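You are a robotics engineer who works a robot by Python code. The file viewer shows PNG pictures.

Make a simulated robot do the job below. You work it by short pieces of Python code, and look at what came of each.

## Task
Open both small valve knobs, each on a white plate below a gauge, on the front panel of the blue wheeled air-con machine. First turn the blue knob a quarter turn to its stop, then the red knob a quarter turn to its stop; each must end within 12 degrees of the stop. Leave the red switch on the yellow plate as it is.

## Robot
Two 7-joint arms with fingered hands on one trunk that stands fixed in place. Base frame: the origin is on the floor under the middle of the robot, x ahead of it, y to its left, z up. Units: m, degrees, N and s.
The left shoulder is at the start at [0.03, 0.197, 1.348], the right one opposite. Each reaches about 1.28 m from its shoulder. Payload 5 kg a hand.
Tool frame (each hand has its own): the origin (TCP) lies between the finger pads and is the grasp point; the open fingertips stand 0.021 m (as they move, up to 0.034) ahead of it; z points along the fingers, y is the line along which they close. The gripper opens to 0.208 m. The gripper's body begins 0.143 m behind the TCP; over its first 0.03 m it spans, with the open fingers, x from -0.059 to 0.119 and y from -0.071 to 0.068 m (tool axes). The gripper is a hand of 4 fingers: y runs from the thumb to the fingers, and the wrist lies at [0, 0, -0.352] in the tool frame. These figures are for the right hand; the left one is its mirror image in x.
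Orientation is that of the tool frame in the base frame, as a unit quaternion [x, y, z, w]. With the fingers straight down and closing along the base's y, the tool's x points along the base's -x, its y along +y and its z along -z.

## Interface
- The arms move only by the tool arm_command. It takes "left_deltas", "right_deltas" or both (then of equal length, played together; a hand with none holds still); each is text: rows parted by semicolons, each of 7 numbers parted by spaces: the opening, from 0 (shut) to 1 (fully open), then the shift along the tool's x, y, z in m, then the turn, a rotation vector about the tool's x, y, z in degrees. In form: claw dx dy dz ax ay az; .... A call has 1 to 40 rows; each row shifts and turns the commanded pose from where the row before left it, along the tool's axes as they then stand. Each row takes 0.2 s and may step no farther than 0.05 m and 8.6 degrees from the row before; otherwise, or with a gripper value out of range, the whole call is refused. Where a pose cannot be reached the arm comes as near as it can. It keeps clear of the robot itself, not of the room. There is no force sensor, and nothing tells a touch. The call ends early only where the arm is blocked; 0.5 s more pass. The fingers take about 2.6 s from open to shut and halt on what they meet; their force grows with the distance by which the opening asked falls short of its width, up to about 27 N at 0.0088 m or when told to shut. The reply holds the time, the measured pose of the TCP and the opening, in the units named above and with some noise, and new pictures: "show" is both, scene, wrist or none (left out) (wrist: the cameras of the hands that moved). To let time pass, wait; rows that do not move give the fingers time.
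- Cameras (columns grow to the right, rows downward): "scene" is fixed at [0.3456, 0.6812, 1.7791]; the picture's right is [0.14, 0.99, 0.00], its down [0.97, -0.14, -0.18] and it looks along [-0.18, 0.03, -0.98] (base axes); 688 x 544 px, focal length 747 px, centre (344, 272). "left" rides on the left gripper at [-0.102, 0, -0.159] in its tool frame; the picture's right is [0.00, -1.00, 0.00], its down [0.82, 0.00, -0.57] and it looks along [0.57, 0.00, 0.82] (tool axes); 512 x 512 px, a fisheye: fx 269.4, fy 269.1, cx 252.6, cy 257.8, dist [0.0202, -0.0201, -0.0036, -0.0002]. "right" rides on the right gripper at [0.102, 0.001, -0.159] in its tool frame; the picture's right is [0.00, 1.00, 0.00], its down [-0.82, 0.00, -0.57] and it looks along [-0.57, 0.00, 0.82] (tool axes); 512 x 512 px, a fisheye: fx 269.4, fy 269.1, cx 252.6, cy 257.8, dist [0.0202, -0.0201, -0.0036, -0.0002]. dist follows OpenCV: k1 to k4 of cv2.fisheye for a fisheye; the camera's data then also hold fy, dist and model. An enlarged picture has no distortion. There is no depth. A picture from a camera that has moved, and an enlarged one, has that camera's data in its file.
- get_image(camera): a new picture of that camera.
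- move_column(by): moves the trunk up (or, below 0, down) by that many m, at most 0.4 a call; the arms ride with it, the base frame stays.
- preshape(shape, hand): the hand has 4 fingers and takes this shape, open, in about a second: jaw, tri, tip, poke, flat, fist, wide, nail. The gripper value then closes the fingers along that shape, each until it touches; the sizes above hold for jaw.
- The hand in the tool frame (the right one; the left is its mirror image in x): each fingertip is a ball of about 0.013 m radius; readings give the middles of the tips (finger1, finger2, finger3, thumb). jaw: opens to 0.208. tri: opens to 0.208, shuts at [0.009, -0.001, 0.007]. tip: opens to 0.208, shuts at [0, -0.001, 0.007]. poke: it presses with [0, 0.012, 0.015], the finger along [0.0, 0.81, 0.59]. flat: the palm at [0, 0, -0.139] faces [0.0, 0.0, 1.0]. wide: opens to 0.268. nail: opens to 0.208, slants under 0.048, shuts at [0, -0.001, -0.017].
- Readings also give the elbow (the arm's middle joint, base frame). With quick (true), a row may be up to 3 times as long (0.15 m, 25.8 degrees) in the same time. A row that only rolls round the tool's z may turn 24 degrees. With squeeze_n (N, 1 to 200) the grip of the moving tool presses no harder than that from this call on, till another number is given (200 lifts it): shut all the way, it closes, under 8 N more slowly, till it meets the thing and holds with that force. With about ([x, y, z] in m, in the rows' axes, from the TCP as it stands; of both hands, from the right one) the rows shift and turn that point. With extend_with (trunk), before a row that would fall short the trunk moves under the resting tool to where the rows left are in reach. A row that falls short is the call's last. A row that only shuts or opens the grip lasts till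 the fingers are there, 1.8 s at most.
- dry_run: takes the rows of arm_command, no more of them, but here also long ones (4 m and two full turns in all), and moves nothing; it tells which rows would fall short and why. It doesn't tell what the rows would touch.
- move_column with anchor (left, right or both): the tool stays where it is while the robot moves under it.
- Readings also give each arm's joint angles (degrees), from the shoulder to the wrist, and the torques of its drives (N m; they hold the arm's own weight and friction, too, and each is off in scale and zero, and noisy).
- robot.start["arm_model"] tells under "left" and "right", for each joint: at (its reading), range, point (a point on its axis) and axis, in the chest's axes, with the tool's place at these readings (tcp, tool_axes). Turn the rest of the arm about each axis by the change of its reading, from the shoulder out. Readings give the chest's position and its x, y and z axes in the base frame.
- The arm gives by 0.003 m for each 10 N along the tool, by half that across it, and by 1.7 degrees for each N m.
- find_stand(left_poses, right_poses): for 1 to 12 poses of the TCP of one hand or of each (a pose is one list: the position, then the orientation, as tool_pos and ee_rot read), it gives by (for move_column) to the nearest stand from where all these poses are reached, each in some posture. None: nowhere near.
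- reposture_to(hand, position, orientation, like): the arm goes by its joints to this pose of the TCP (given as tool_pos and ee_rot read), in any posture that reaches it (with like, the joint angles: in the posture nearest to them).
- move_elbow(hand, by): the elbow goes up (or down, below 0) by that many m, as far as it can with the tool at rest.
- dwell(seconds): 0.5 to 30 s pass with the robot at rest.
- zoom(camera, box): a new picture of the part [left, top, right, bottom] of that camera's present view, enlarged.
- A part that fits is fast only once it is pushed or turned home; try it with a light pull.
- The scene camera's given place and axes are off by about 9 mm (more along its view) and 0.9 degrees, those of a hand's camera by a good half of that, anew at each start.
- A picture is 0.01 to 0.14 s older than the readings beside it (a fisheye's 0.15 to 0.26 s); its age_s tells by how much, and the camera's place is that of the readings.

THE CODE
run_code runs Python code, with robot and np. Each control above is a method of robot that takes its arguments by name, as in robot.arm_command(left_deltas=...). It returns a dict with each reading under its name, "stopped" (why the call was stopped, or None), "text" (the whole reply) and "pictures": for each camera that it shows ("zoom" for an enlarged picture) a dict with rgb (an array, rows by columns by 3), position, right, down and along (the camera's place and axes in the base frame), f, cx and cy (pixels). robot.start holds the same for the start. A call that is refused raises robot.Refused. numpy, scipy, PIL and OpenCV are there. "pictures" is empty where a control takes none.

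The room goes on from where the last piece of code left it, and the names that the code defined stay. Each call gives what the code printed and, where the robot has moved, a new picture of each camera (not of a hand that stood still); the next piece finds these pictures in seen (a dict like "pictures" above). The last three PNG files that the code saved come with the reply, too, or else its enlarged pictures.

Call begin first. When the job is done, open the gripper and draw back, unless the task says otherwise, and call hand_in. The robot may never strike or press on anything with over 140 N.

Request:
begin()

```text
The code runs in /workdir/runs/start0.
t: 0.0
left_tool_pos: [0.5324, 0.692, 0.8768]
left_ee_rot: [0.0, 1.0, -0.001, -0.001]
left_grip_width: 0.208
left_shape: jaw
left_fingertips: [[-0.0369, 0.1174, 0.0083], [-0.0003, 0.1165, 0.0081], [0.0371, 0.1177, 0.0077], [-0.0004, -0.12, 0.0068]]
left_joint angles: [31.5, 43.5, -20.2, 90.6, -0.6, 33.1, 45.7]
left_joint torques: [-15.14, -40.0, 4.04, -15.75, 0.15, -0.27, 0.03]
left_elbow: [0.329, 0.4923, 1.5805]
right_tool_pos: [0.6458, 0.0967, 0.8334]
right_ee_rot: [0.0, 1.0, 0.0, -0.001]
right_grip_width: 0.2078
right_shape: jaw
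right_fingertips: [[0.0368, 0.1163, 0.0084], [0.0003, 0.1162, 0.0087], [-0.0375, 0.1165, 0.009], [-0.001, -0.1191, 0.0058]]
right_joint angles: [-22.3, 66.6, -3.4, 93.3, -31.2, 31.1, -40.9]
right_joint torques: [-22.9, -36.46, 4.3, -11.12, 0.3, -0.11, -0.07]
right_elbow: [0.4502, -0.0845, 1.5454]
trunk travel left (down, up): [-0.2, 0.29]
chest position: [0.0057, 0.0041, 1.3462]
chest axes: [[1.0, 0.0, -0.004], [0.0, 1.0, -0.0028], [0.004, 0.0028, 1.0]]
at 0 s; pictures: scene, right, left
```

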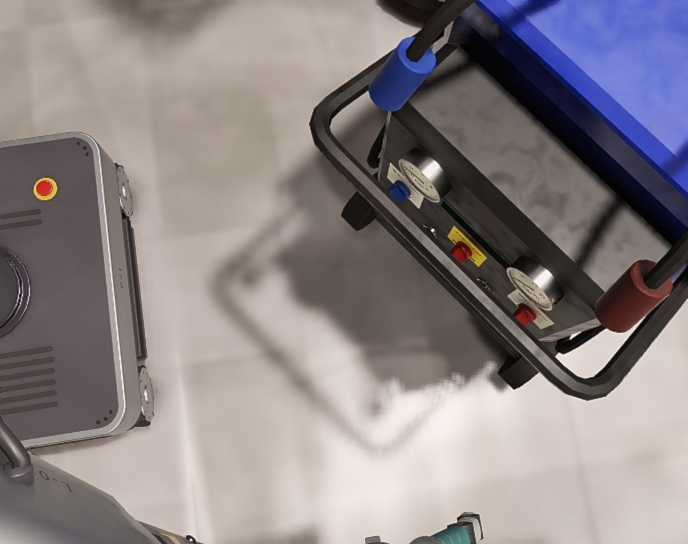

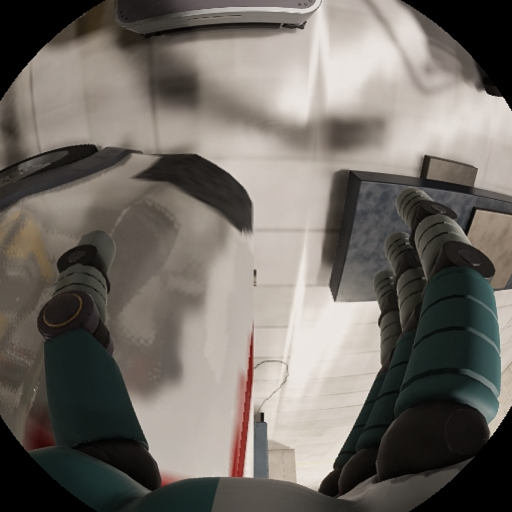

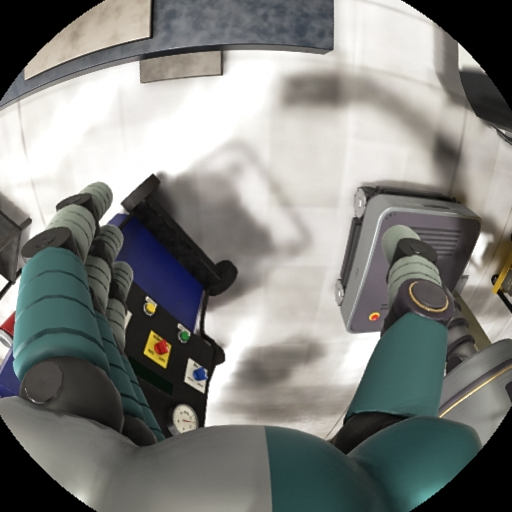

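```python
import json
s=robot.start
print(s.keys())
print(s['arm_model'])
for k,p in s['pictures'].items():
    print(k,{a:b for a,b in p.items() if a!='rgb'})
z=robot.zoom(camera='scene',box=[360,130,580,350])
print({a:b for a,b in z['pictures']['zoom'].items() if a!='rgb'})
z2=robot.zoom(camera='left',box=[90,270,260,440])
print({a:b for a,b in z2['pictures']['zoom'].items() if a!='rgb'})
```

```text
dict_keys(['stopped', 'text', 't', 'left_tool_pos', 'left_ee_rot', 'left_grip_width', 'left_shape', 'left_fingertips', 'left_joint angles', 'left_joint torques', 'left_elbow', 'right_tool_pos', 'right_ee_rot', 'right_grip_width', 'right_shape', 'right_fingertips', 'right_joint angles', 'right_joint torques', 'right_elbow', 'trunk travel left (down, up)', 'chest position', 'chest axes', 'pictures', 'arm_model'])
{'left': {'at': [31.51, 43.46, -20.2, 90.62, -0.56, 33.14, 45.71], 'range': [[-129.0, 129.0], [-84.0, 118.0], [-147.0, 147.0], [2.0, 147.0], [-164.0, 164.0], [-115.0, 115.0], [-172.0, 172.0]], 'point': [[0.0252, 0.1325, -0.165], [0.0246, 0.1931, 0.0024], [0.1084, 0.277, 0.0831], [0.3215, 0.4898, 0.2359], [0.403, 0.5697, 0.142], [0.5223, 0.6854, -0.1081], [0.5227, 0.6857, -0.1781]], 'axis': [[-0.0038, 0.3403, 0.9403], [-0.5214, 0.8017, -0.2922], [-0.5843, -0.585, -0.5625], [-0.7041, 0.7101, -0.0072], [-0.3973, -0.3855, 0.8328], [-0.6983, 0.7158, -0.0018], [-0.0071, -0.0044, 1.0]], 'slides': [False, False, False, False, False, False, False], 'tcp': [0.5247, 0.687, -0.4602], 'tool_axes': [[-1.0, -0.0001, -0.0071], [-0.0001, 1.0, 0.0044], [0.0071, 0.0044, -1.0]]}, 'right': {'at': [-22.31, 66.6, -3.43, 93.26, -31.17, 31.09, -40.92], 'range': [[-129.0, 129.0], [-84.0, 118.0], [-147.0, 147.0], [2.0, 147.0], [-164.0, 164.0], [-115.0, 115.0], [-172.0, 172.0]], 'point': [[0.0252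, -0.1392, -0.1658], [0.0246, -0.2007, 0.0013], [0.1461, -0.1734, 0.0725], [0.4467, -0.0924, 0.2033], [0.5327, -0.0275, 0.1022], [0.636, 0.0909, -0.1537], [0.6365, 0.0913, -0.2237]], 'axis': [[0.0038, 0.3456, -0.9384], [-0.381, 0.8681, 0.3181], [0.847, 0.1898, 0.4965], [-0.3581, 0.894, 0.2692], [0.344, 0.3944, -0.8522], [-0.7556, 0.655, -0.0019], [0.0068, 0.005, -1.0]], 'slides': [False, False, False, False, False, False, False], 'tcp': [0.6384, 0.0926, -0.5059], 'tool_axes': [[-1.0, -0.0001, -0.0068], [-0.0001, 1.0, 0.0049], [0.0068, 0.005, -1.0]]}}
scene {'position': array([0.3456, 0.6812, 1.7791]), 'right': array([0.141, 0.99 , 0.   ]), 'down': array([ 0.9732, -0.1386, -0.1837]), 'along': array([-0.1819,  0.0259, -0.983 ]), 'f': 747.3, 'cx': 344.0, 'cy': 272.0, 'age_s': 0.094}
right {'position': array([0.5439, 0.0982, 0.9935]), 'right': array([ 5.5e-03,  1.0e+00, -6.0e-04]), 'down': array([ 0.822 , -0.0042,  0.5695]), 'along': array([ 0.5695, -0.0036, -0.822 ]), 'f': 269.4, 'cx': 252.6, 'cy': 257.8, 'fy': 269.1, 'dist': array([ 0.0202, -0.0201, -0.0036, -0.0002]), 'model': 'fisheye', 'age_s': 0.177}
left {'position': array([0.6333, 0.693 , 1.0356]), 'right': array([ 6.5e-03, -1.0e+00, -1.0e-04]), 'down': array([-0.8206, -0.0055,  0.5713]), 'along': array([-0.5713, -0.0037, -0.8206]), 'f': 269.4, 'cx': 252.6, 'cy': 257.8, 'fy': 269.1, 'dist': array([ 0.0202, -0.0201, -0.0036, -0.0002]), 'model': 'fisheye', 'age_s': 0.186}
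{'position': array([0.3456, 0.6812, 1.7791]), 'right': array([0.141, 0.99 , 0.   ]), 'down': array([ 0.9732, -0.1386, -0.1837]), 'along': array([-0.1819,  0.0259, -0.983 ]), 'f': 1847.9, 'cx': 32.4, 'cy': 351.1, 'age_s': 0.094}
{'position': array([0.6333, 0.693 , 1.0356]), 'right': array([ 6.5e-03, -1.0e+00, -1.0e-04]), 'down': array([-0.8206, -0.0055,  0.5713]), 'along': array([-0.5713, -0.0037, -0.8206]), 'f': 564.5, 'cx': 486.3, 'cy': -25.8, 'age_s': 0.186}
at 0 s; pictures: 002_zoom.png, 003_zoom.png
```

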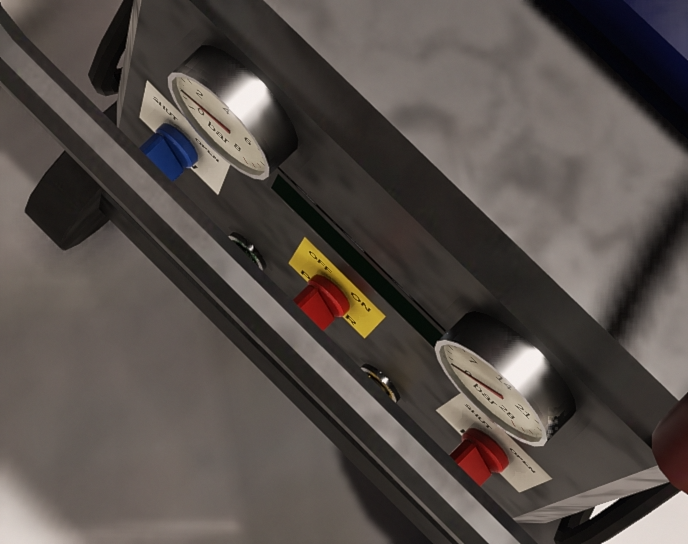

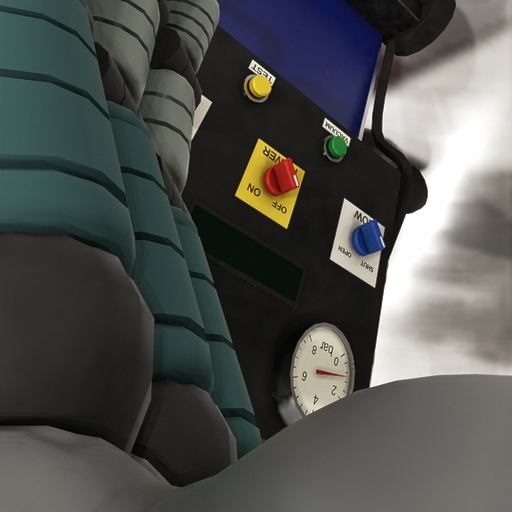

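```python
import cv2
from scipy.spatial.transform import Rotation as Rot
from PIL import Image
np.set_printoptions(precision=4,suppress=True)
def ray(p,u,v):
    if p.get('model')=='fisheye':
        K=np.array([[p['f'],0,p['cx']],[0,p['fy'],p['cy']],[0,0,1.]])
        xd=(u-p['cx'])/p['f']; yd=(v-p['cy'])/p['fy']
        td=np.hypot(xd,yd); k=p['dist']; t=td
        for _ in range(20):
            t=td/(1+k[0]*t**2+k[1]*t**4+k[2]*t**6+k[3]*t**8)
        d=np.array([np.sin(t)*xd/max(td,1e-9),np.sin(t)*yd/max(td,1e-9),np.cos(t)])
    else:
        d=np.array([(u-p['cx'])/p['f'],(v-p['cy'])/p.get('fy',p['f']),1.])
    w=d[0]*np.array(p['right'])+d[1]*np.array(p['down'])+d[2]*np.array(p['along'])
    return np.array(p['position']),w/np.linalg.norm(w)
def proj(p,X):
    d=np.array(X)-p['position']
    c=np.array([d@p['right'],d@p['down'],d@p['along']])
    if p.get('model')=='fisheye':
        r=np.hypot(c[0],c[1]); t=np.arctan2(r,c[2]); k=p['dist']
        td=t*(1+k[0]*t**2+k[1]*t**4+k[2]*t**6+k[3]*t**8)
        return np.array([p['cx']+p['f']*td*c[0]/r,p['cy']+p['fy']*td*c[1]/r])
    return np.array([p['cx']+p['f']*c[0]/c[2],p['cy']+p.get('fy',p['f'])*c[1]/c[2]])
def tri(*rays):
    A=np.zeros((3,3));b=np.zeros(3)
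    for o,d in rays:
        M=np.eye(3)-np.outer(d,d);A+=M;b+=M@o
    X=np.linalg.solve(A,b)
    return X,[float(np.linalg.norm((np.eye(3)-np.outer(d,d))@(X-o))) for o,d in rays]
ZS=z['pictures']['zoom'];ZL=z2['pictures']['zoom']
pairs={'blueplateTL':((146,81),(376,288)),'blueplateTR':((229,166),(330,259)),'blueplateBR':((219,194),(345,198)),
'yTL':((305,237),(288,229)),'yTR':((385,317),(235,195)),'yBR':((369,338),(259,139)),'gauge':((218,124),(322,374)),'bluek':((163,156),(372,238)),'redsw':((318,305),(286,175))}
P={}
for k,(a,b) in pairs.items():
    P[k],e=tri(ray(ZS,*a),ray(ZL,*b));print(k,P[k],e)
a=robot.zoom(camera='scene',box=[280,0,688,420])
```

```text
blueplateTL [-0.0014  0.8042  0.7253] [0.0051008726096175485, 0.005100872609617222]
blueplateTR [0.0579 0.845  0.7255] [0.005417567455518376, 0.005417567455518607]
blueplateBR [0.0551 0.8458 0.6534] [0.004445908326145771, 0.004445908326145572]
yTL [0.1058 0.8816 0.7214] [0.004011806280781339, 0.004011806280781641]
yTR [0.1602 0.9203 0.7204] [0.004432731241333705, 0.004432731241333858]
yBR [0.1598 0.9211 0.6555] [0.0028722477816631804, 0.0028722477816633557]
gauge [0.0627 0.8274 0.8299] [0.005577916404414387, 0.005577916404414239]
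bluek [0.0358 0.8108 0.6897] [0.004730083343443623, 0.004730083343443505]
redsw [0.1401 0.8885 0.6841] [0.0032722548021127894, 0.003272254802112905]
at 0 s; pictures: 004_zoom.png
```

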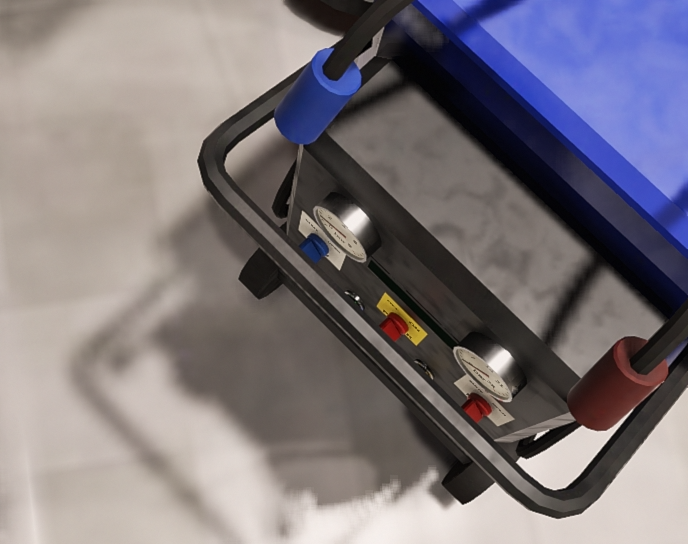

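```python
state=dict(robot.start)
def upd(r):
    for k,v in r.items():
        if k not in('pictures','text'): state[k]=v
    return r
def pose(h='left'):
    return np.array(state[h+'_tool_pos']),Rot.from_quat(state[h+'_ee_rot'])
up=np.array([0,0,1.])
ang=np.radians(35.6)
A=np.array([np.cos(ang),np.sin(ang),0]); N=np.array([-np.sin(ang),np.cos(ang),0])  # N into the panel
def face(roll,pitch=0):
    # roll 0: camera on top; positive = clockwise seen from front ; pitch>0 = pointing down
    R0=Rot.from_matrix(np.c_[-up,np.cross(N,-up),N])
    return Rot.from_rotvec(-A*np.radians(pitch))*R0*Rot.from_rotvec([0,0,np.radians(roll)])
def rows_to(p0,R0,p1,R1,claw,step=0.03,astep=6,n=None):
    rv=(R0.inv()*R1).as_rotvec()
    if n is None: n=int(max(1,np.ceil(np.linalg.norm(p1-p0)/step),np.ceil(np.degrees(np.linalg.norm(rv))/astep)))
    out=[];R=R0
    for i in range(n):
        d=R.inv().apply((p1-p0)/n)
        out.append([claw,*d,*np.degrees(rv/n)])
        R=R*Rot.from_rotvec(rv/n)
    return out
def txt(rows): return '; '.join(' '.join('%.5f'%x for x in r) for r in rows)
C=np.array([0.133,0.901,0.688])
p0,R0=pose()
for roll in (0,180,-90,90):
    r=robot.dry_run(left_deltas=txt(rows_to(p0,R0,C-0.17*N,face(roll),1)))
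    print(roll,r['text'])
Kb=np.array([0.036,0.811,0.69]);Kr=Kb+0.255*A
for base in (0,180):
    ps=[list(k)+list(face(base+rr).as_quat()) for k in (Kb,Kr) for rr in (-45,0,45)]
    print(robot.find_stand(left_poses=ps)['text'])
```

```text
0 every row is in reach
left fingertips at the last pose, as now bent (base frame): [[0.131, 0.701, 0.726], [0.131, 0.701, 0.689], [0.131, 0.701, 0.652], [0.325, 0.837, 0.689]]
180 every row is in reach
left fingertips at the last pose, as now bent (base frame): [[0.321, 0.837, 0.652], [0.321, 0.837, 0.689], [0.321, 0.836, 0.726], [0.13, 0.697, 0.688]]
-90 every row is in reach
left fingertips at the last pose, as now bent (base frame): [[0.197, 0.748, 0.572], [0.227, 0.769, 0.572], [0.257, 0.791, 0.572], [0.227, 0.767, 0.809]]
90 every row is in reach
left fingertips at the last pose, as now bent (base frame): [[0.256, 0.79, 0.806], [0.226, 0.768, 0.806], [0.196, 0.747, 0.806], [0.227, 0.767, 0.569]]
by: -0.2
by: -0.2
at 0 s; pictures: scene
```

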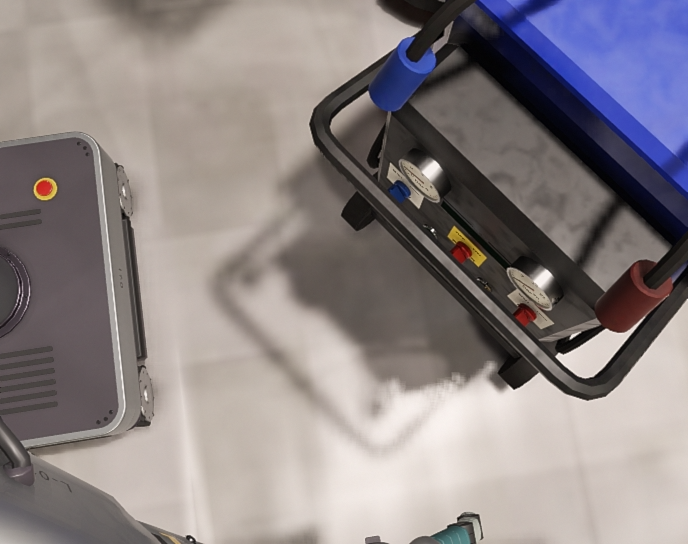

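```python
M=robot.start['arm_model']['left']
from scipy.optimize import least_squares
def fk(q,chest=None,axes=None):
    chest=np.array(state['chest position']) if chest is None else chest
    Cax=np.array(state['chest axes']).T if axes is None else axes
    R=np.eye(3);t=np.zeros(3);pts=[]
    for i in range(7):
        pt=np.array(M['point'][i]);ax=np.array(M['axis'][i]);ax=ax/np.linalg.norm(ax)
        pts.append(chest+Cax@(R@pt+t))
        Ri=Rot.from_rotvec(ax*np.radians(q[i]-M['at'][i])).as_matrix()
        t=R@(pt-Ri@pt)+t;R=R@Ri
    return chest+Cax@(R@np.array(M['tcp'])+t),Rot.from_matrix(Cax@R@np.array(M['tool_axes']).T),np.array(pts)
q0=np.array(state['left_joint angles'])
print(fk(q0)[0],fk(q0)[1].as_quat())
def ik(p,R,q,chest=None):
    def f(x):
        a,b,_=fk(x,chest)
        return np.r_[(a-p)*1000,np.degrees((b.inv()*R).as_rotvec())*5,(x-q)*0.02]
    s=least_squares(f,q);return s.x,np.abs(s.fun[:6]).max()
def track(p0,R0,p1,R1,q,chest,n=12):
    rv=(R0.inv()*R1).as_rotvec()
    for i in range(1,n+1):
        q,e=ik(p0+(p1-p0)*i/n,R0*Rot.from_rotvec(rv*i/n),q,chest)
    return q,e
ch=np.array(state['chest position'])+[0,0,-0.2]
q1,e=ik(p0,R0,q0,ch);print(q1,e)
for roll in (0,180):
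    q2,e=track(p0,R0,C-0.17*N,face(roll),q1,ch);print(roll,q2.round(0),e,fk(q2,ch)[2][[3,5]])
    for k in (Kb,Kr):
        q3,e=track(C-0.17*N,face(roll),k,face(roll),q2,ch);print('  ',q3.round(0),e,fk(q3,ch)[2][[3,5]].ravel())
```

```text
[0.5288 0.6899 0.8816] [0.0005 1.     0.0011 0.0015]
[ 24.6638  28.2485 -22.8084  90.2594  -4.9753  49.5923  49.0936] 0.0014492939458742103
0 [  5.  94. -52.  97. 124. -56.  83.] 0.001855790532870837 [[0.5003 0.2463 1.0621]
 [0.437  0.4765 0.6881]]
   [ 11. 105. -61. 110. 112. -37. 106.] 0.0006701803321643527 [0.4704 0.2658 0.9681 0.2411 0.5248 0.6901]
   [ 23.  93. -59.  75. 120. -55.  70.] 0.00041763908474671835 [0.4549 0.3885 1.0304 0.4484 0.6732 0.6901]
180 [  5.  94. -51.  97. -57.  57.  83.] 0.0006854662089784747 [[0.5003 0.25   1.0643]
 [0.4368 0.4764 0.6879]]
   [ 12. 104. -61. 110. -69.  38. 106.] 0.000664347334027811 [0.4711 0.2709 0.9719 0.2409 0.5246 0.6899]
   [ 23.  92. -58.  75. -61.  55.  71.] 0.00041720926053185795 [0.4544 0.3908 1.0323 0.4482 0.6731 0.6899]
at 0 s; pictures: none, as the robot has not moved
```

```python
r=upd(robot.move_column(by=-0.18,anchor='both'));print(r['text'])
def go(p1,R1,claw,step=0.03,astep=6,show='none',n=None,**kw):
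    p0,R0=pose()
    rows=rows_to(p0,R0,np.array(p1),R1,claw,step,astep,n)
    r=upd(robot.arm_command(left_deltas=txt(rows),show=show,**kw))
    p,R=pose()
    print('stopped',r['stopped'],'pos',p,'err',(p-p1).round(4),'aerr',np.degrees((R1.inv()*R).as_rotvec()).round(1),'w',r['left_grip_width'],'q',r['left_joint angles'])
    return r
p0,R0=pose()
V=C-0.26*N+[0,0,0.04]
print(robot.dry_run(left_deltas=txt(rows_to(p0,R0,V,face(0),1)))['text'])
```

```text
t: 3.3
left_tool_pos: [0.5309, 0.6918, 0.8776]
left_ee_rot: [0.0, 1.0, -0.001, -0.001]
left_grip_width: 0.208
left_shape: jaw
left_fingertips: [[-0.0369, 0.1174, 0.0083], [-0.0003, 0.1165, 0.0081], [0.0371, 0.1177, 0.0077], [-0.0004, -0.12, 0.0068]]
left_joint angles: [24.5, 28.8, -23.6, 91.7, -4.2, 47.4, 48.5]
left_joint torques: [-12.99, -35.93, 4.9, -19.26, 0.14, -0.14, -0.25]
left_elbow: [0.2665, 0.4525, 1.5018]
right_tool_pos: [0.645, 0.0982, 0.8326]
right_ee_rot: [0.0, 1.0, 0.0, -0.001]
right_grip_width: 0.2078
right_shape: jaw
right_fingertips: [[0.0368, 0.1163, 0.0084], [0.0003, 0.1162, 0.0087], [-0.0375, 0.1165, 0.009], [-0.001, -0.1191, 0.0058]]
right_joint angles: [-24.1, 50.8, 0.9, 96.5, -27.4, 44.7, -43.7]
right_joint torques: [-20.48, -32.86, 6.45, -15.06, 0.39, 0.03, -0.09]
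right_elbow: [0.393, -0.1366, 1.4757]
trunk travel left (down, up): [-0.02, 0.47]
chest position: [0.004, 0.0035, 1.166]
chest axes: [[1.0, 0.0, -0.0037], [0.0, 1.0, -0.0025], [0.0037, 0.0025, 1.0]]
every row is in reach
left fingertips at the last pose, as now bent (base frame): [[0.185, 0.627, 0.765], [0.185, 0.627, 0.728], [0.185, 0.628, 0.691], [0.379, 0.764, 0.728]]
at 3 s; pictures: scene
```

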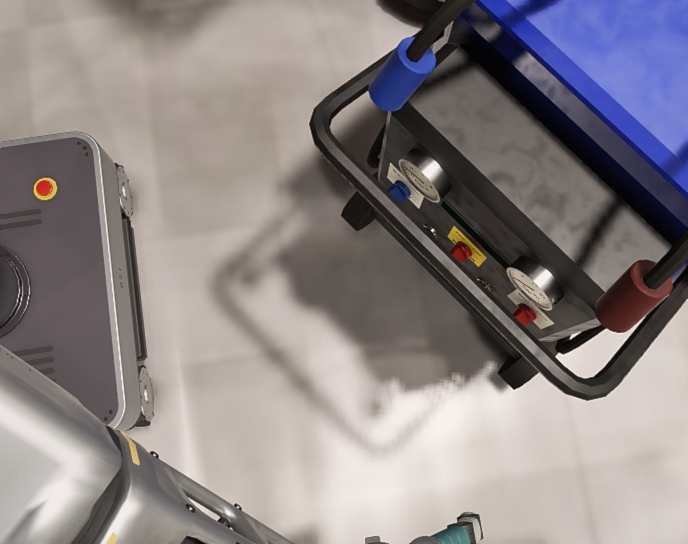

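```python
p0,R0=pose()
R1=face(180)
rv=(R0.inv()*R1).as_rotvec()
Rm=R0*Rot.from_rotvec(rv/2); pm=(p0+V)/2-0.02*N
r=go(pm,Rm,1);print(r['left_elbow'])
r=go(V,R1,1);print(r['left_elbow'],r['right_tool_pos'])
```

```text
stopped None pos [0.4173 0.6727 0.8024] err [-0.002  -0.0017 -0.0004] aerr [-0.1 -0.4 -0.2] w 0.208 q [1.7, 51.5, -41.0, 97.5, -35.4, 54.5, 66.7]
[0.4248, 0.3286, 1.4096]
stopped None pos [0.2861 0.6895 0.7292] err [ 0.0017 -0.0001  0.0012] aerr [-0.   0.4  0.3] w 0.208 q [-2.1, 91.3, -47.5, 99.0, -51.9, 63.0, 80.2]
[0.5053, 0.2005, 1.1247] [0.645, 0.0973, 0.8345]
at 8 s; pictures: scene, left
```

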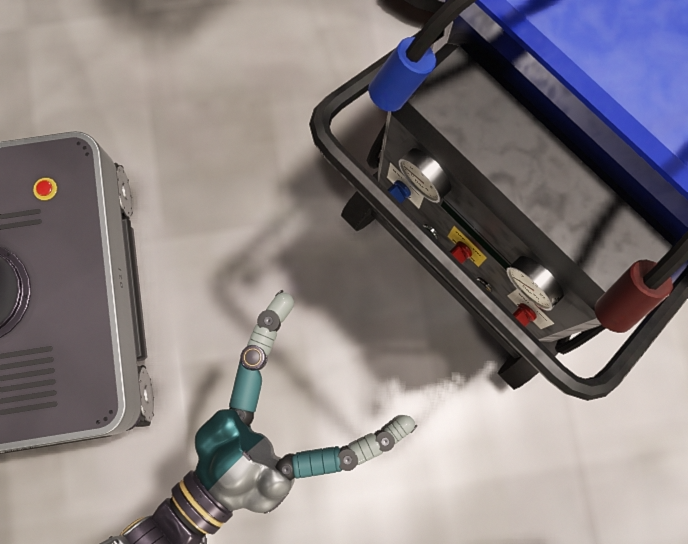

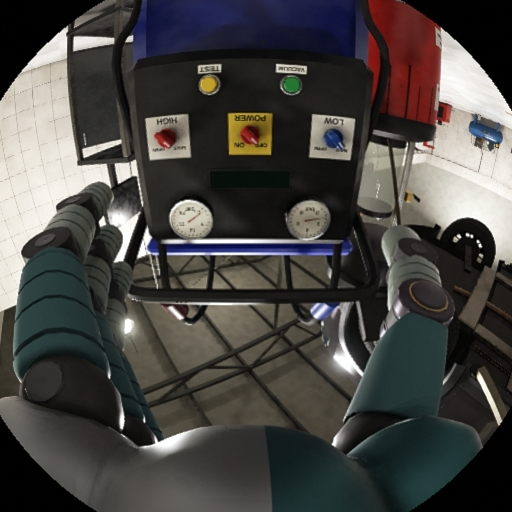

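```python
z=robot.zoom(camera='left',box=[130,50,380,300]);Z1=z['pictures']['zoom']
pr=robot.get_image(camera='right')['pictures']['right']
for uv in [(0,185),(50,155),(97,147),(130,149),(200,155),(250,195)]:
    o,d=ray(pr,*uv)
    print(uv,[(o+d*(h-o[2])/d[2]).round(2) for h in (0,0.25)])
Image.fromarray(pr['rgb'][::-1,::-1]).resize((1024,1024),Image.LANCZOS).save('r.png')
Image.fromarray(Z1['rgb']).resize((1024,1024),Image.LANCZOS).save('z1.png')
```

```text
(0, 185) [array([ 0.76, -1.25, -0.  ]), array([ 0.71, -0.91,  0.25])]
(50, 155) [array([ 0.68, -0.8 ,  0.  ]), array([ 0.65, -0.57,  0.25])]
(97, 147) [array([ 0.69, -0.53,  0.  ]), array([ 0.65, -0.37,  0.25])]
(130, 149) [array([ 0.72, -0.38,  0.  ]), array([ 0.68, -0.26,  0.25])]
(200, 155) [array([ 0.77, -0.1 ,  0.  ]), array([ 0.71, -0.05,  0.25])]
(250, 195) [array([0.93, 0.09, 0.  ]), array([0.84, 0.09, 0.25])]
at 8 s; pictures: r.png, z1.png
```

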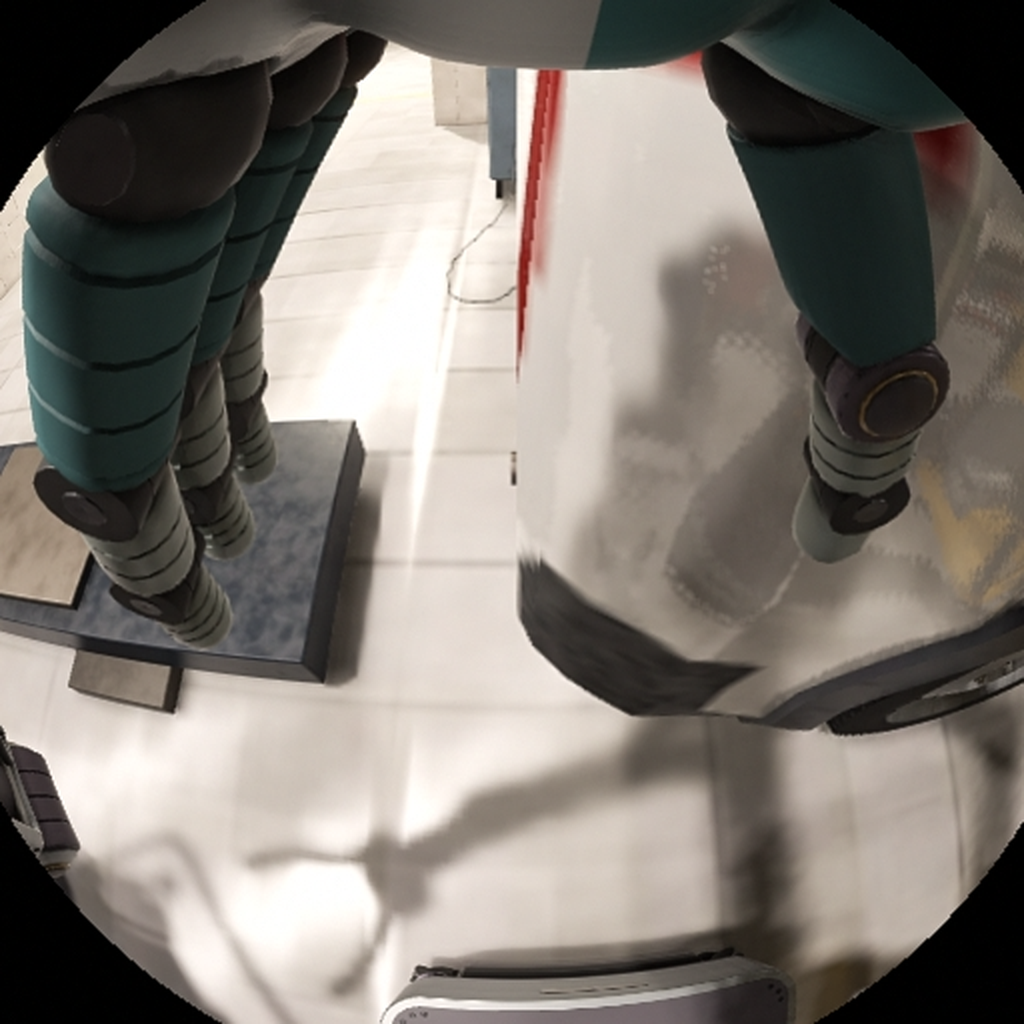

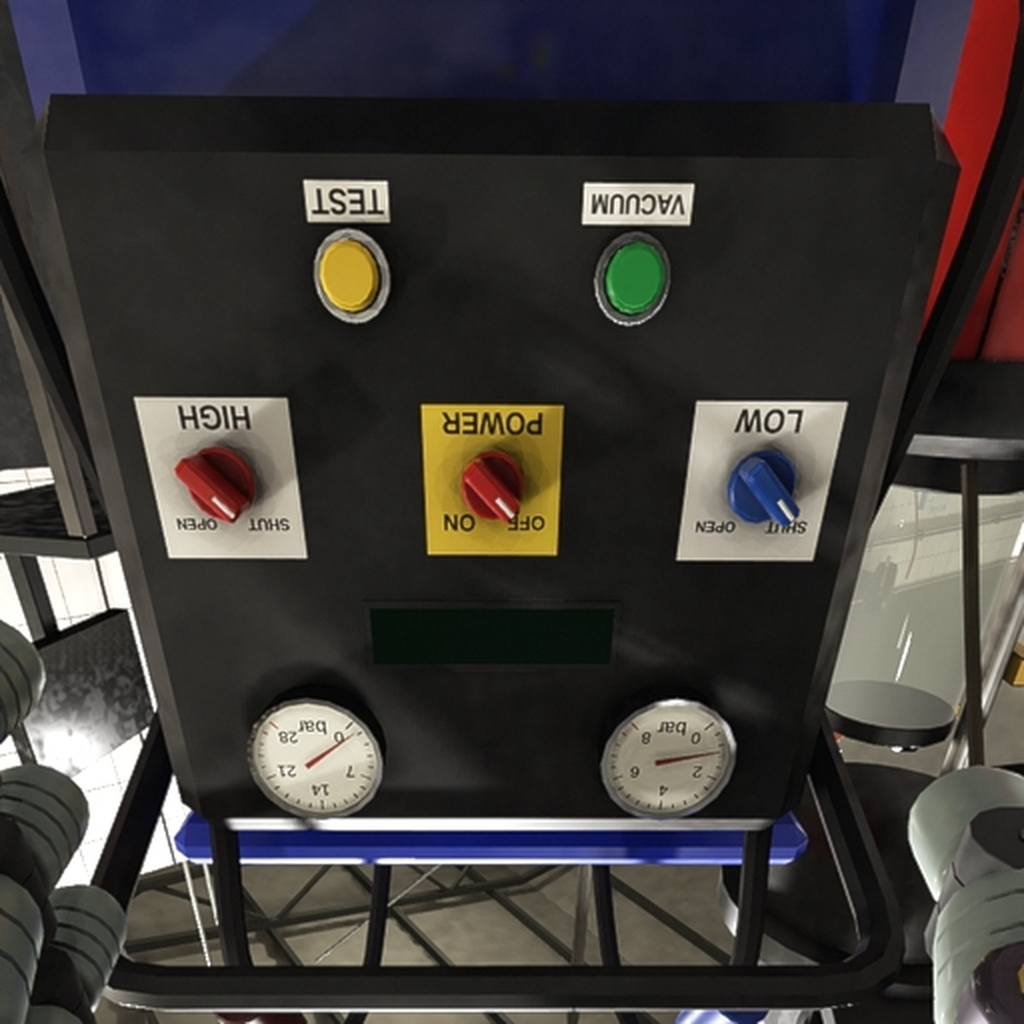

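```python
pR,RR=pose('right')
w1=pR+[-0.06,-0.06,0.0]; w2=pR+[-0.16,-0.22,0.02]
rows=rows_to(pR,RR,w1,RR,1,0.02)+rows_to(w1,RR,w2,RR,1,0.025)
print(robot.dry_run(right_deltas=txt(rows))['text'])
r=upd(robot.arm_command(right_deltas=txt(rows)));print(r['stopped'],r['right_tool_pos'],r['right_elbow'],r['left_tool_pos'])
r=upd(robot.preshape(shape='tip',hand='left'));print(r['left_fingertips'],r['left_grip_width'])
r=go(Kb-0.14*N,face(180),1)
z=robot.zoom(camera='left',box=[80,70,320,310]);Z2=z['pictures']['zoom']
Image.fromarray(Z2['rgb']).resize((1024,1024),Image.LANCZOS).save('z2.png')
```

```text
every row is in reach
right fingertips at the last pose, as now bent (base frame): [[0.447, -0.008, 0.845], [0.484, -0.008, 0.845], [0.521, -0.008, 0.845], [0.484, -0.243, 0.848]]
None [0.4854, -0.1227, 0.8536] [0.276, -0.2755, 1.5712] [0.2861, 0.6882, 0.7299]
[[-0.0367, 0.1602, -0.0155], [-0.0003, 0.1165, 0.0081], [0.0364, 0.1598, -0.0158], [-0.0004, -0.12, 0.0068]] 0.2081
stopped None pos [0.1182 0.6992 0.6888] err [ 0.0007  0.002  -0.0012] aerr [-0.4  0.5  0.2] w 0.208 q [1.0, 102.0, -49.7, 110.0, -56.7, 48.3, 98.1]
at 15 s; pictures: scene, right, left, z2.png
```

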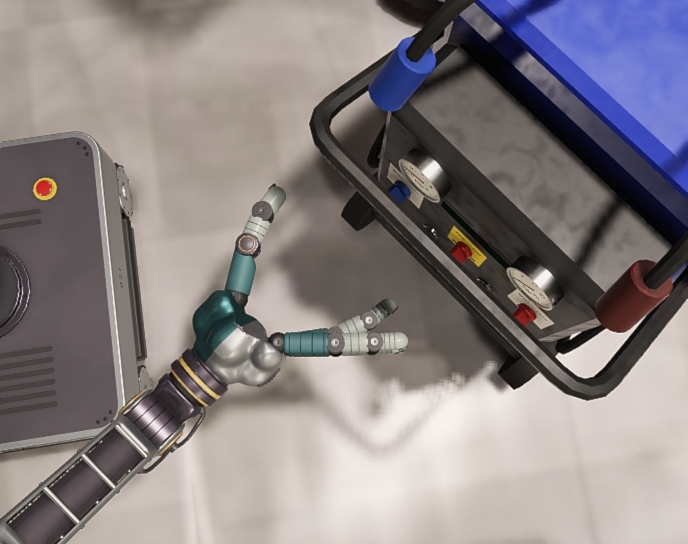

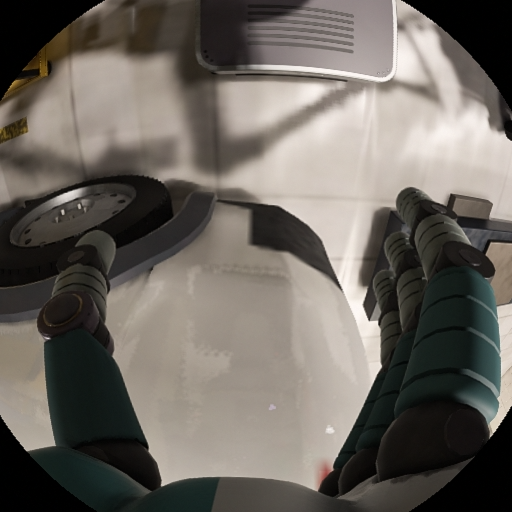

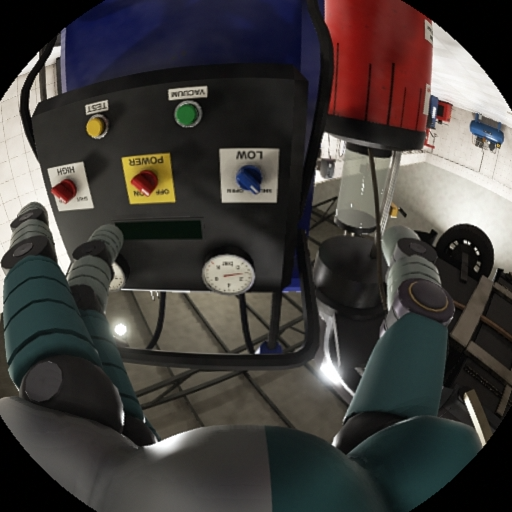

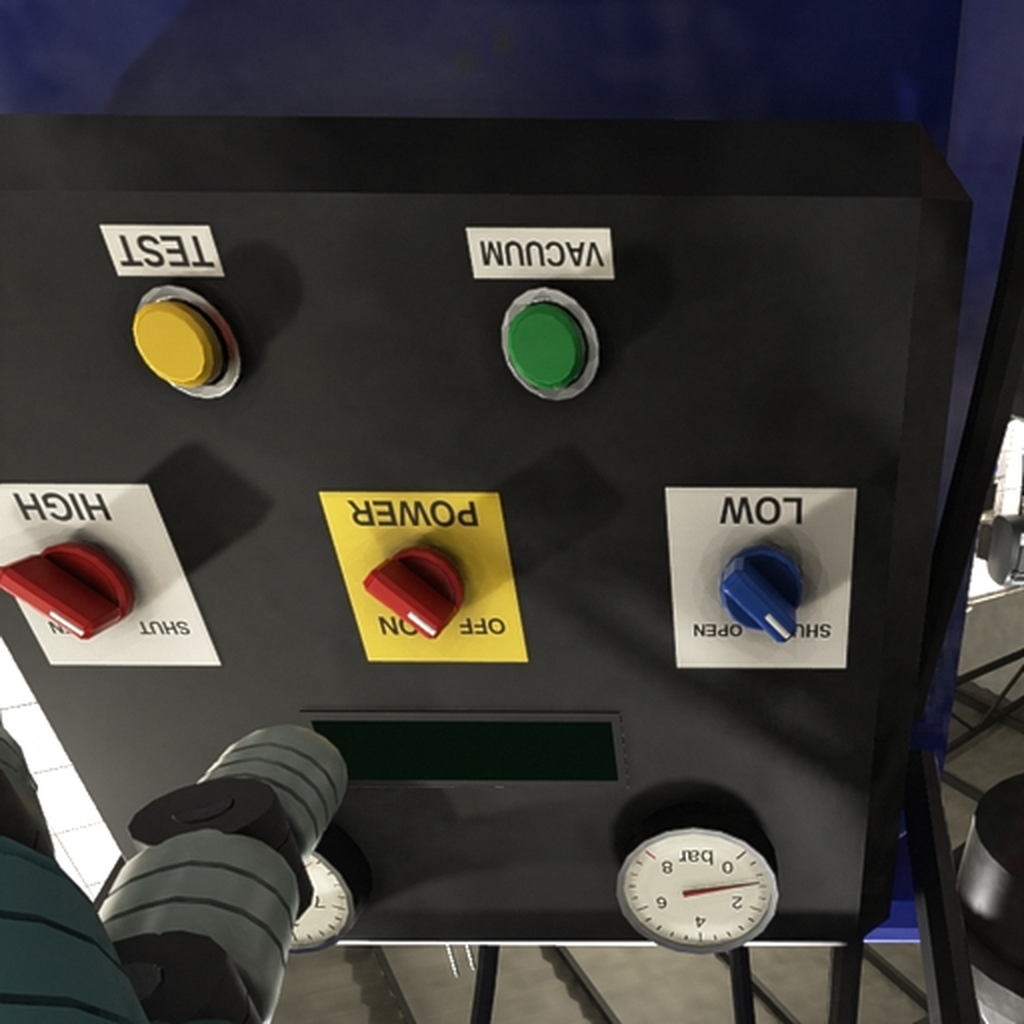

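```python
def r2(p,u,v): return ray(p,(u+.5)/2-.5,(v+.5)/2-.5)
pairs={'bBL':((848,402),(857,489)),'bBR':((695,401),(666,488)),'bTR':((677,561),(677,668)),'bTL':((814,561),(846,668)),
'yBL':((564,405),(499,493)),'yBR':((421,404),(319,491)),'yTR':((428,555),(368,661)),'yTL':((557,555),(528,662)),
'rBL':((288,398),(148,484)),'rTL':((307,559),(221,666)),'rTR':((167,558),(50,664)),
'gauge':((668,759),(697,890)),'bmark':((787,510),(779,627)),'rmark':((223,507),(64,620)),'green':((635,277),(545,346))}
def pf(X): d=X-C; return np.array([d@A,d@N,X[2]])
for k,(a,b) in pairs.items():
    P[k],e=tri(r2(Z1,*a),r2(Z2,*b));print(k,P[k],pf(P[k]),np.round(e,4))
# push bar: plane from scene cam, ray from hand cam
S=robot.start['pictures']['scene']
o,d1=ray(S,350,175);_,d2=ray(S,550,365);nn=np.cross(d1,d2)
o2,d=r2(Z1,500,988);t=((o-o2)@nn)/(d@nn);print('bar',o2+t*d,pf(o2+t*d))
```

```text
bBL [-0.0122  0.8223  0.6607] [-0.1639  0.0205  0.6607] [0.0019 0.0019]
bBR [0.0482 0.8642 0.6603] [-0.0904  0.0194  0.6603] [0.0018 0.0018]
bTR [0.05   0.8618 0.7328] [-0.0903  0.0165  0.7328] [0.0019 0.0019]
bTL [-0.0114  0.8215  0.7337] [-0.1637  0.0194  0.7337] [0.0017 0.0017]
yBL [0.1022 0.8969 0.6613] [-0.0275  0.0146  0.6613] [0.0019 0.0019]
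yBR [0.1577 0.9357 0.6607] [0.0403 0.0138 0.6607] [0.002 0.002]
yTR [0.1586 0.9351 0.7287] [0.0407 0.0129 0.7287] [0.002 0.002]
yTL [0.1027 0.8973 0.7294] [-0.0268  0.0146  0.7294] [0.0018 0.0018]
rBL [0.2095 0.9701 0.658 ] [0.1024 0.0116 0.658 ] [0.0021 0.0021]
rTL [0.2103 0.9715 0.7308] [0.1039 0.0123 0.7308] [0.0018 0.0018]
rTR [0.2696 1.0149 0.7304] [0.1774 0.0131 0.7304] [0.0018 0.0018]
gauge [0.0581 0.8424 0.8391] [-0.0951 -0.004   0.8391] [0.0014 0.0014]
bmark [0.031  0.8134 0.703 ] [-0.1339 -0.0119  0.703 ] [0.0014 0.0014]
rmark [0.2519 0.9628 0.6994] [ 0.1327 -0.019   0.6994] [0.0023 0.0023]
green [0.0858 0.8723 0.6129] [-0.055   0.0041  0.6129] [0.0022 0.0022]
bar [0.1946 0.8187 0.9296] [ 0.0021 -0.1028  0.9296]
at 15 s; pictures: none, as the robot has not moved
```

```python
views=[]
def snap(target,half=70,name=None):
    robot.dwell(seconds=0.5)
    r=upd(robot.arm_command(left_deltas=txt([[CLAW,0,0,0,0,0,0]]),show='wrist'))
    p=r['pictures']['left'];u,v=proj(p,target)
    u=int(np.clip(u,half,512-half));v=int(np.clip(v,half,512-half))
    z=robot.zoom(camera='left',box=[u-half,v-half,u+half,v+half])['pictures']['zoom']
    d=dict(z=z,full=p,pose=pose());views.append(d)
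    if name: Image.fromarray(z['rgb']).save(name)
    return d
CLAW=1
Pb=(P['bBL']+P['bBR']+P['bTR']+P['bTL'])/4;print(Pb)
T=Pb-0.16*N
for roll in (180,225,270,315,360):
    go(T,face(roll),1,astep=8)
    snap(Pb,50)
Image.fromarray(np.vstack([np.hstack([v['z']['rgb'] for v in views[:3]]),np.hstack([views[3]['z']['rgb'],views[4]['z']['rgb'],views[2]['full']['rgb']])])).save('m.png')
```

```text
[0.0186 0.8425 0.6969]
stopped None pos [0.1108 0.7122 0.6979] err [-0.001  -0.0002  0.001 ] aerr [ 0.4 -0.5  0.3] w 0.208 q [1.8, 100.9, -51.2, 111.1, -57.9, 46.2, 97.9]
stopped None pos [0.1121 0.7129 0.6971] err [0.0003 0.0005 0.0002] aerr [-0.1  0.  -0.2] w 0.208 q [6.8, 96.0, -46.1, 110.7, -66.3, 53.5, 58.8]
stopped None pos [0.1096 0.7114 0.6958] err [-0.0022 -0.001  -0.0011] aerr [-0.1 -0.3  0. ] w 0.208 q [10.9, 92.0, -41.9, 110.6, -71.1, 59.3, 15.9]
stopped None pos [0.1125 0.7124 0.6976] err [0.0007 0.     0.0007] aerr [-0.1 -0.   0.3] w 0.208 q [14.2, 89.0, -38.6, 110.6, -74.9, 63.8, -27.8]
stopped None pos [0.1131 0.715  0.6968] err [ 0.0013  0.0026 -0.0001] aerr [0.1 0.2 0.5] w 0.208 q [17.5, 86.7, -35.5, 110.6, -78.2, 67.8, -71.8]
at 26 s; pictures: scene, left, m.png
```

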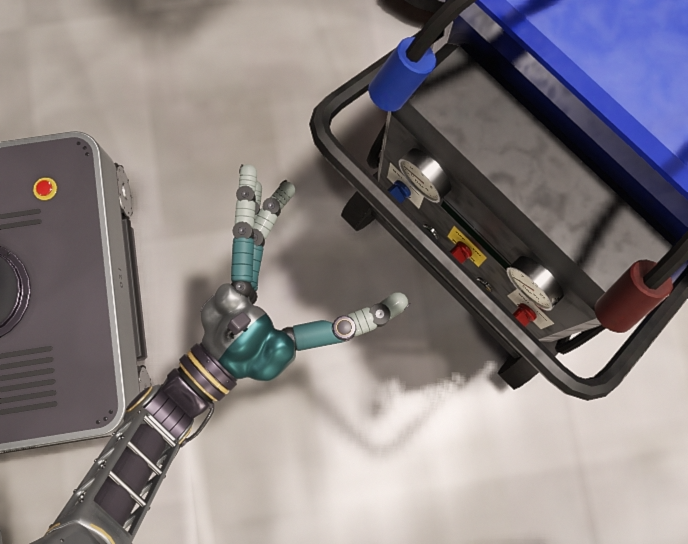

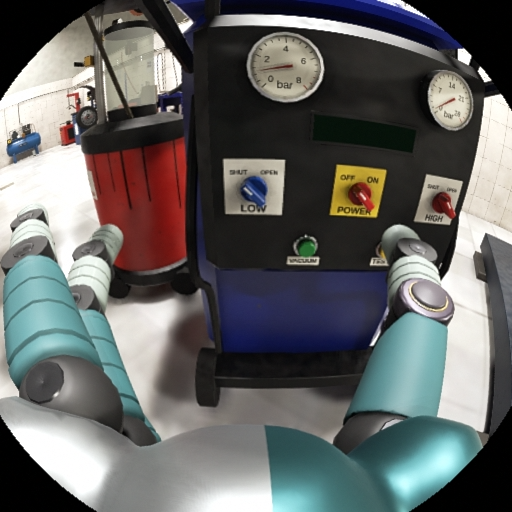

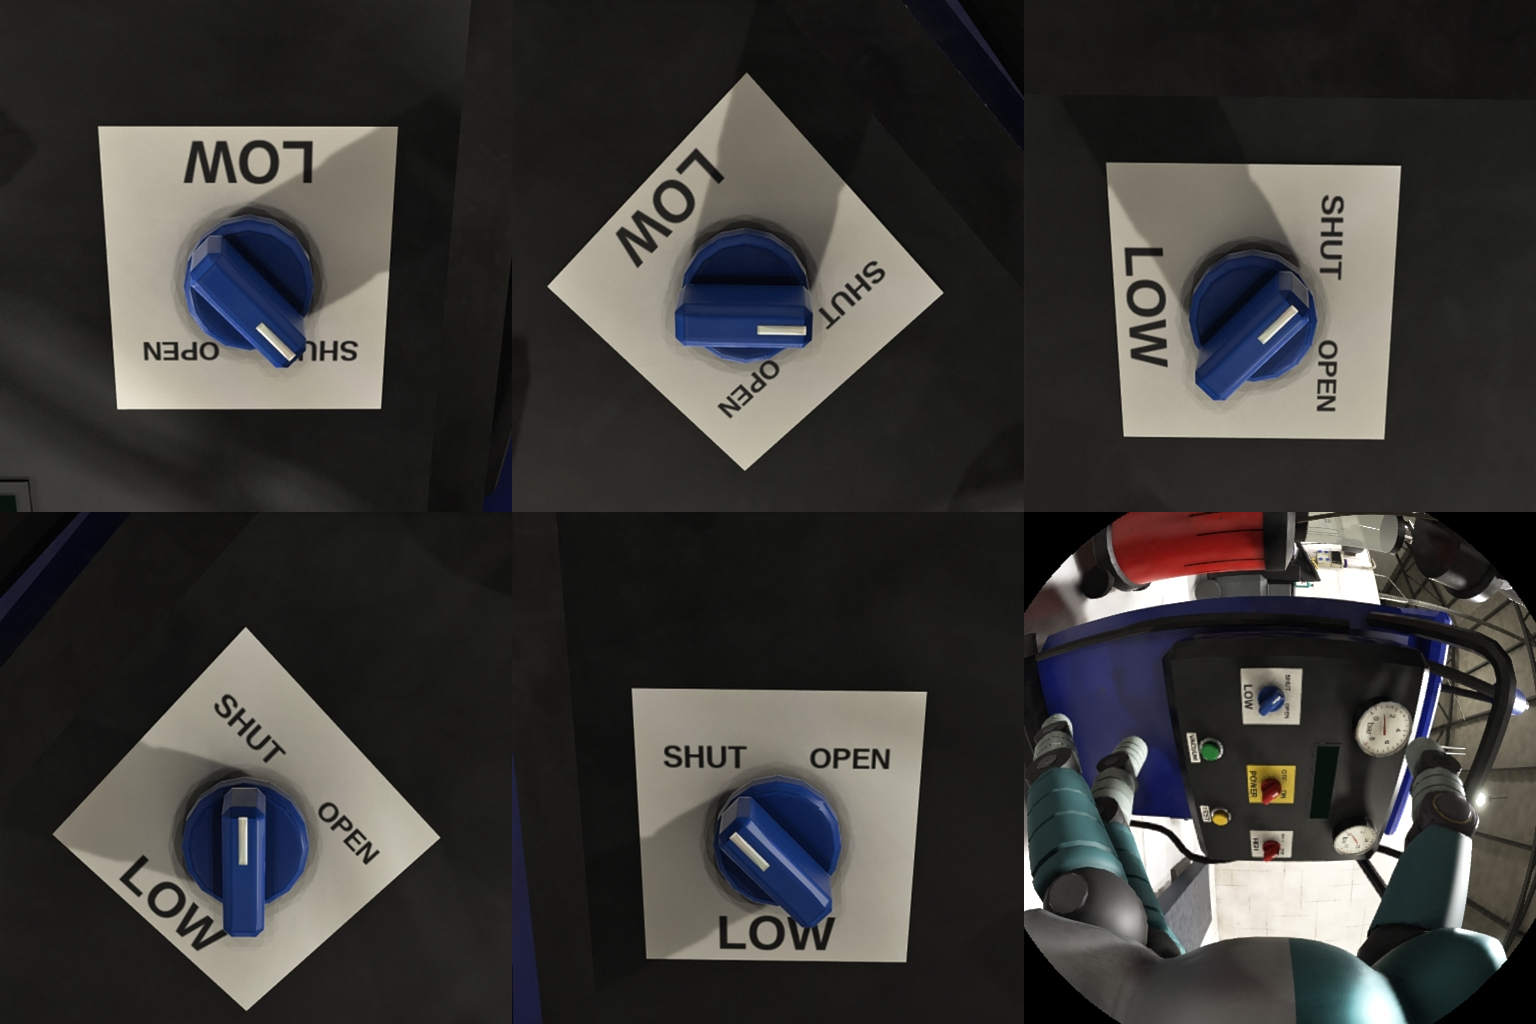

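```python
obs=[]  # (pic,name,u,v)
def add(pic,d,off=(0,0),sc=1):
    for k,(u,v) in d.items(): obs.append((pic,k,(u-off[0]+.5)/sc-.5,(v-off[1]+.5)/sc-.5))
add(views[0]['z'],dict(bBR=(98,126),bBL=(398,127),bTL=(381,409),bTR=(118,409),bmi=(258,326),bmo=(294,359)))
add(views[1]['z'],dict(bBL=(747,72),bBR=(547,287),bTR=(745,471),bTL=(943,293),bmi=(757,330),bmo=(806,330)),(512,0))
add(views[2]['z'],dict(bBL=(1106,163),bTL=(1401,166),bTR=(1384,439),bBR=(1124,436),bmi=(1261,341),bmo=(1297,308)),(1024,0))
add(views[3]['z'],dict(bTL=(246,627),bTR=(441,837),bBR=(246,1011),bBL=(52,834),bmo=(243,817),bmi=(243,864)),(0,512))
add(views[4]['z'],dict(bTL=(632,688),bTR=(927,692),bBR=(906,962),bBL=(646,958),bmo=(732,835),bmi=(767,868)),(512,512))
add(Z1,{k:v[0] for k,v in pairs.items()},sc=2);add(Z2,{k:v[1] for k,v in pairs.items()},sc=2)
def corr(p,x):
    B=np.c_[p['right'],p['down'],p['along']]
    B2=B@Rot.from_rotvec(np.radians(x[3:6])).as_matrix()
    q=dict(p);q['position']=p['position']+B@x[:3];q['right'],q['down'],q['along']=B2.T
    return q
def bundle():
    names=sorted({o[1] for o in obs}); pics=[]
    for o in obs:
        if not any(o[0] is p for p in pics): pics.append(o[0])
    idx=[[i for i,p in enumerate(pics) if p is o[0]][0] for o in obs]
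    X0=np.array([tri(*[ray(o[0],o[2],o[3]) for o in obs if o[1]==n])[0] for n in names])
    def f(x):
        m=x[:6];e=x[6:6+6*len(pics)].reshape(-1,6);X=x[6+6*len(pics):].reshape(-1,3)
        cp=[corr(p,m+e[i]) for i,p in enumerate(pics)]
        res=[(proj(cp[i],X[names.index(o[1])])-o[2:4])/0.8 for i,o in zip(idx,obs)]
        return np.r_[np.concatenate(res),m[:3]/0.004,m[3:]/0.4,(e[:,:3]/0.0006).ravel(),(e[:,3:]/0.12).ravel()]
    s=least_squares(f,np.r_[np.zeros(6+6*len(pics)),X0.ravel()],x_scale='jac')
    X=s.x[6+6*len(pics):].reshape(-1,3)
    print('mount',s.x[:6],'rms',np.sqrt(np.mean(s.fun[:2*len(obs)]**2)));print(s.x[6:6+6*len(pics)].reshape(-1,6))
    return s.x[:6],dict(zip(names,X))
mount,P=bundle()
for k,v in P.items(): print(k,v,pf(v))
```

```text
mount [ 0.0005 -0.0013 -0.0005  0.4483  0.0668 -0.5218] rms 0.3535520241025846
[[ 0.0003 -0.0001  0.0001 -0.0019  0.0572 -0.0275]
 [ 0.0003  0.0001 -0.0001  0.0297  0.0234  0.0355]
 [ 0.     -0.0002 -0.0004  0.0386  0.021   0.0533]
 [ 0.     -0.0001  0.0003  0.0272 -0.0047  0.026 ]
 [ 0.0001  0.0002  0.0001 -0.0758  0.0391 -0.066 ]
 [-0.0001 -0.0003 -0.0003  0.1234 -0.0199  0.009 ]
 [-0.0006  0.0004  0.0003 -0.1008 -0.1101 -0.0773]]
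bBL [-0.005   0.8182  0.6542] [-0.1604  0.013   0.6542]
bBR [0.0537 0.8597 0.6545] [-0.0886  0.0126  0.6545]
bTL [-0.0053  0.8181  0.7259] [-0.1607  0.0131  0.7259]
bTR [0.0533 0.8594 0.7264] [-0.089   0.0126  0.7264]
bmark [0.0357 0.8103 0.6965] [-0.1319 -0.0172  0.6965]
bmi [0.0396 0.8129 0.6926] [-0.1272 -0.0173  0.6926]
bmo [0.033  0.8078 0.7007] [-0.1356 -0.0176  0.7007]
gauge [0.0606 0.8393 0.8306] [-0.0948 -0.008   0.8306]
green [0.0894 0.8701 0.6085] [-0.0534  0.0003  0.6085]
rBL [0.2118 0.9663 0.6544] [0.102  0.0072 0.6544]
rTL [0.2118 0.9674 0.7263] [0.1027 0.0081 0.7263]
rTR [0.2706 1.0101 0.7266] [0.1754 0.0086 0.7266]
rmark [0.2533 0.9588 0.6957] [ 0.1314 -0.0231  0.6957]
yBL [0.1054 0.8938 0.6565] [-0.0266  0.0102  0.6565]
yBR [0.1603 0.9324 0.6566] [0.0405 0.0096 0.6566]
yTL [0.1054 0.8938 0.7236] [-0.0266  0.0102  0.7236]
yTR [0.1606 0.9315 0.7236] [0.0402 0.0087 0.7236]
at 26 s; pictures: none, as the robot has not moved
```

```python
ang=np.radians(34.8)
A=np.array([np.cos(ang),np.sin(ang),0]); N=np.array([-np.sin(ang),np.cos(ang),0])
Pb=(P['bBL']+P['bBR']+P['bTR']+P['bTL'])/4;print(Pb)
go(Pb-0.12*N,face(-45),1)
ims=[]
for c in (0.3,0.15,0.1,0.05,0.0):
    r=upd(robot.arm_command(left_deltas=txt([[c,0,0,0,0,0,0]]*3),show='wrist',squeeze_n=10))
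    print(c,r['left_grip_width'],r['left_fingertips'])
    if c in (0.15,0.0):
        ims.append(robot.zoom(camera='left',box=[170,160,340,330])['pictures']['zoom']['rgb'])
Image.fromarray(np.hstack(ims)).save('m.png')
u,v=proj(S,pose()[0]);robot.zoom(camera='scene',box=[int(u-110),int(v-90),int(u+130),int(v+120)])
zz=robot.zoom(camera='scene',box=[int(u-110),int(v-90),int(u+130),int(v+120)])['pictures']['zoom'];Image.fromarray(zz['rgb']).save('s.png')
```

```text
[0.0242 0.8388 0.6903]
stopped None pos [0.091  0.7394 0.6902] err [-0.0016 -0.0009 -0.0001] aerr [ 0.6 -0.2 -0.1] w 0.208 q [17.0, 91.0, -40.6, 109.7, -78.6, 62.8, -24.7]
0.3 0.0639 [[-0.0366, 0.1644, -0.0201], [0.0012, 0.0434, 0.008], [0.0367, 0.1639, -0.0196], [-0.0005, -0.047, 0.0047]]
0.15 0.0334 [[-0.0365, 0.1651, -0.0201], [-0.0002, 0.0271, 0.0076], [0.0373, 0.1657, -0.0205], [0.0001, -0.0309, 0.0045]]
0.1 0.0207 [[-0.037, 0.163, -0.0183], [-0.0003, 0.0229, 0.008], [0.0371, 0.163, -0.0175], [0.0006, -0.0264, 0.0061]]
0.05 0.0107 [[-0.0369, 0.1591, -0.0147], [0.0005, 0.0183, 0.0083], [0.0368, 0.1595, -0.0152], [-0.0004, -0.0203, 0.0064]]
0.0 0.0004 [[-0.0376, 0.1434, -0.0028], [-0.0004, 0.0093, 0.0081], [0.0368, 0.1431, -0.0033], [-0.0002, -0.0128, 0.0054]]
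at 38 s; pictures: scene, left, m.png, s.png
```

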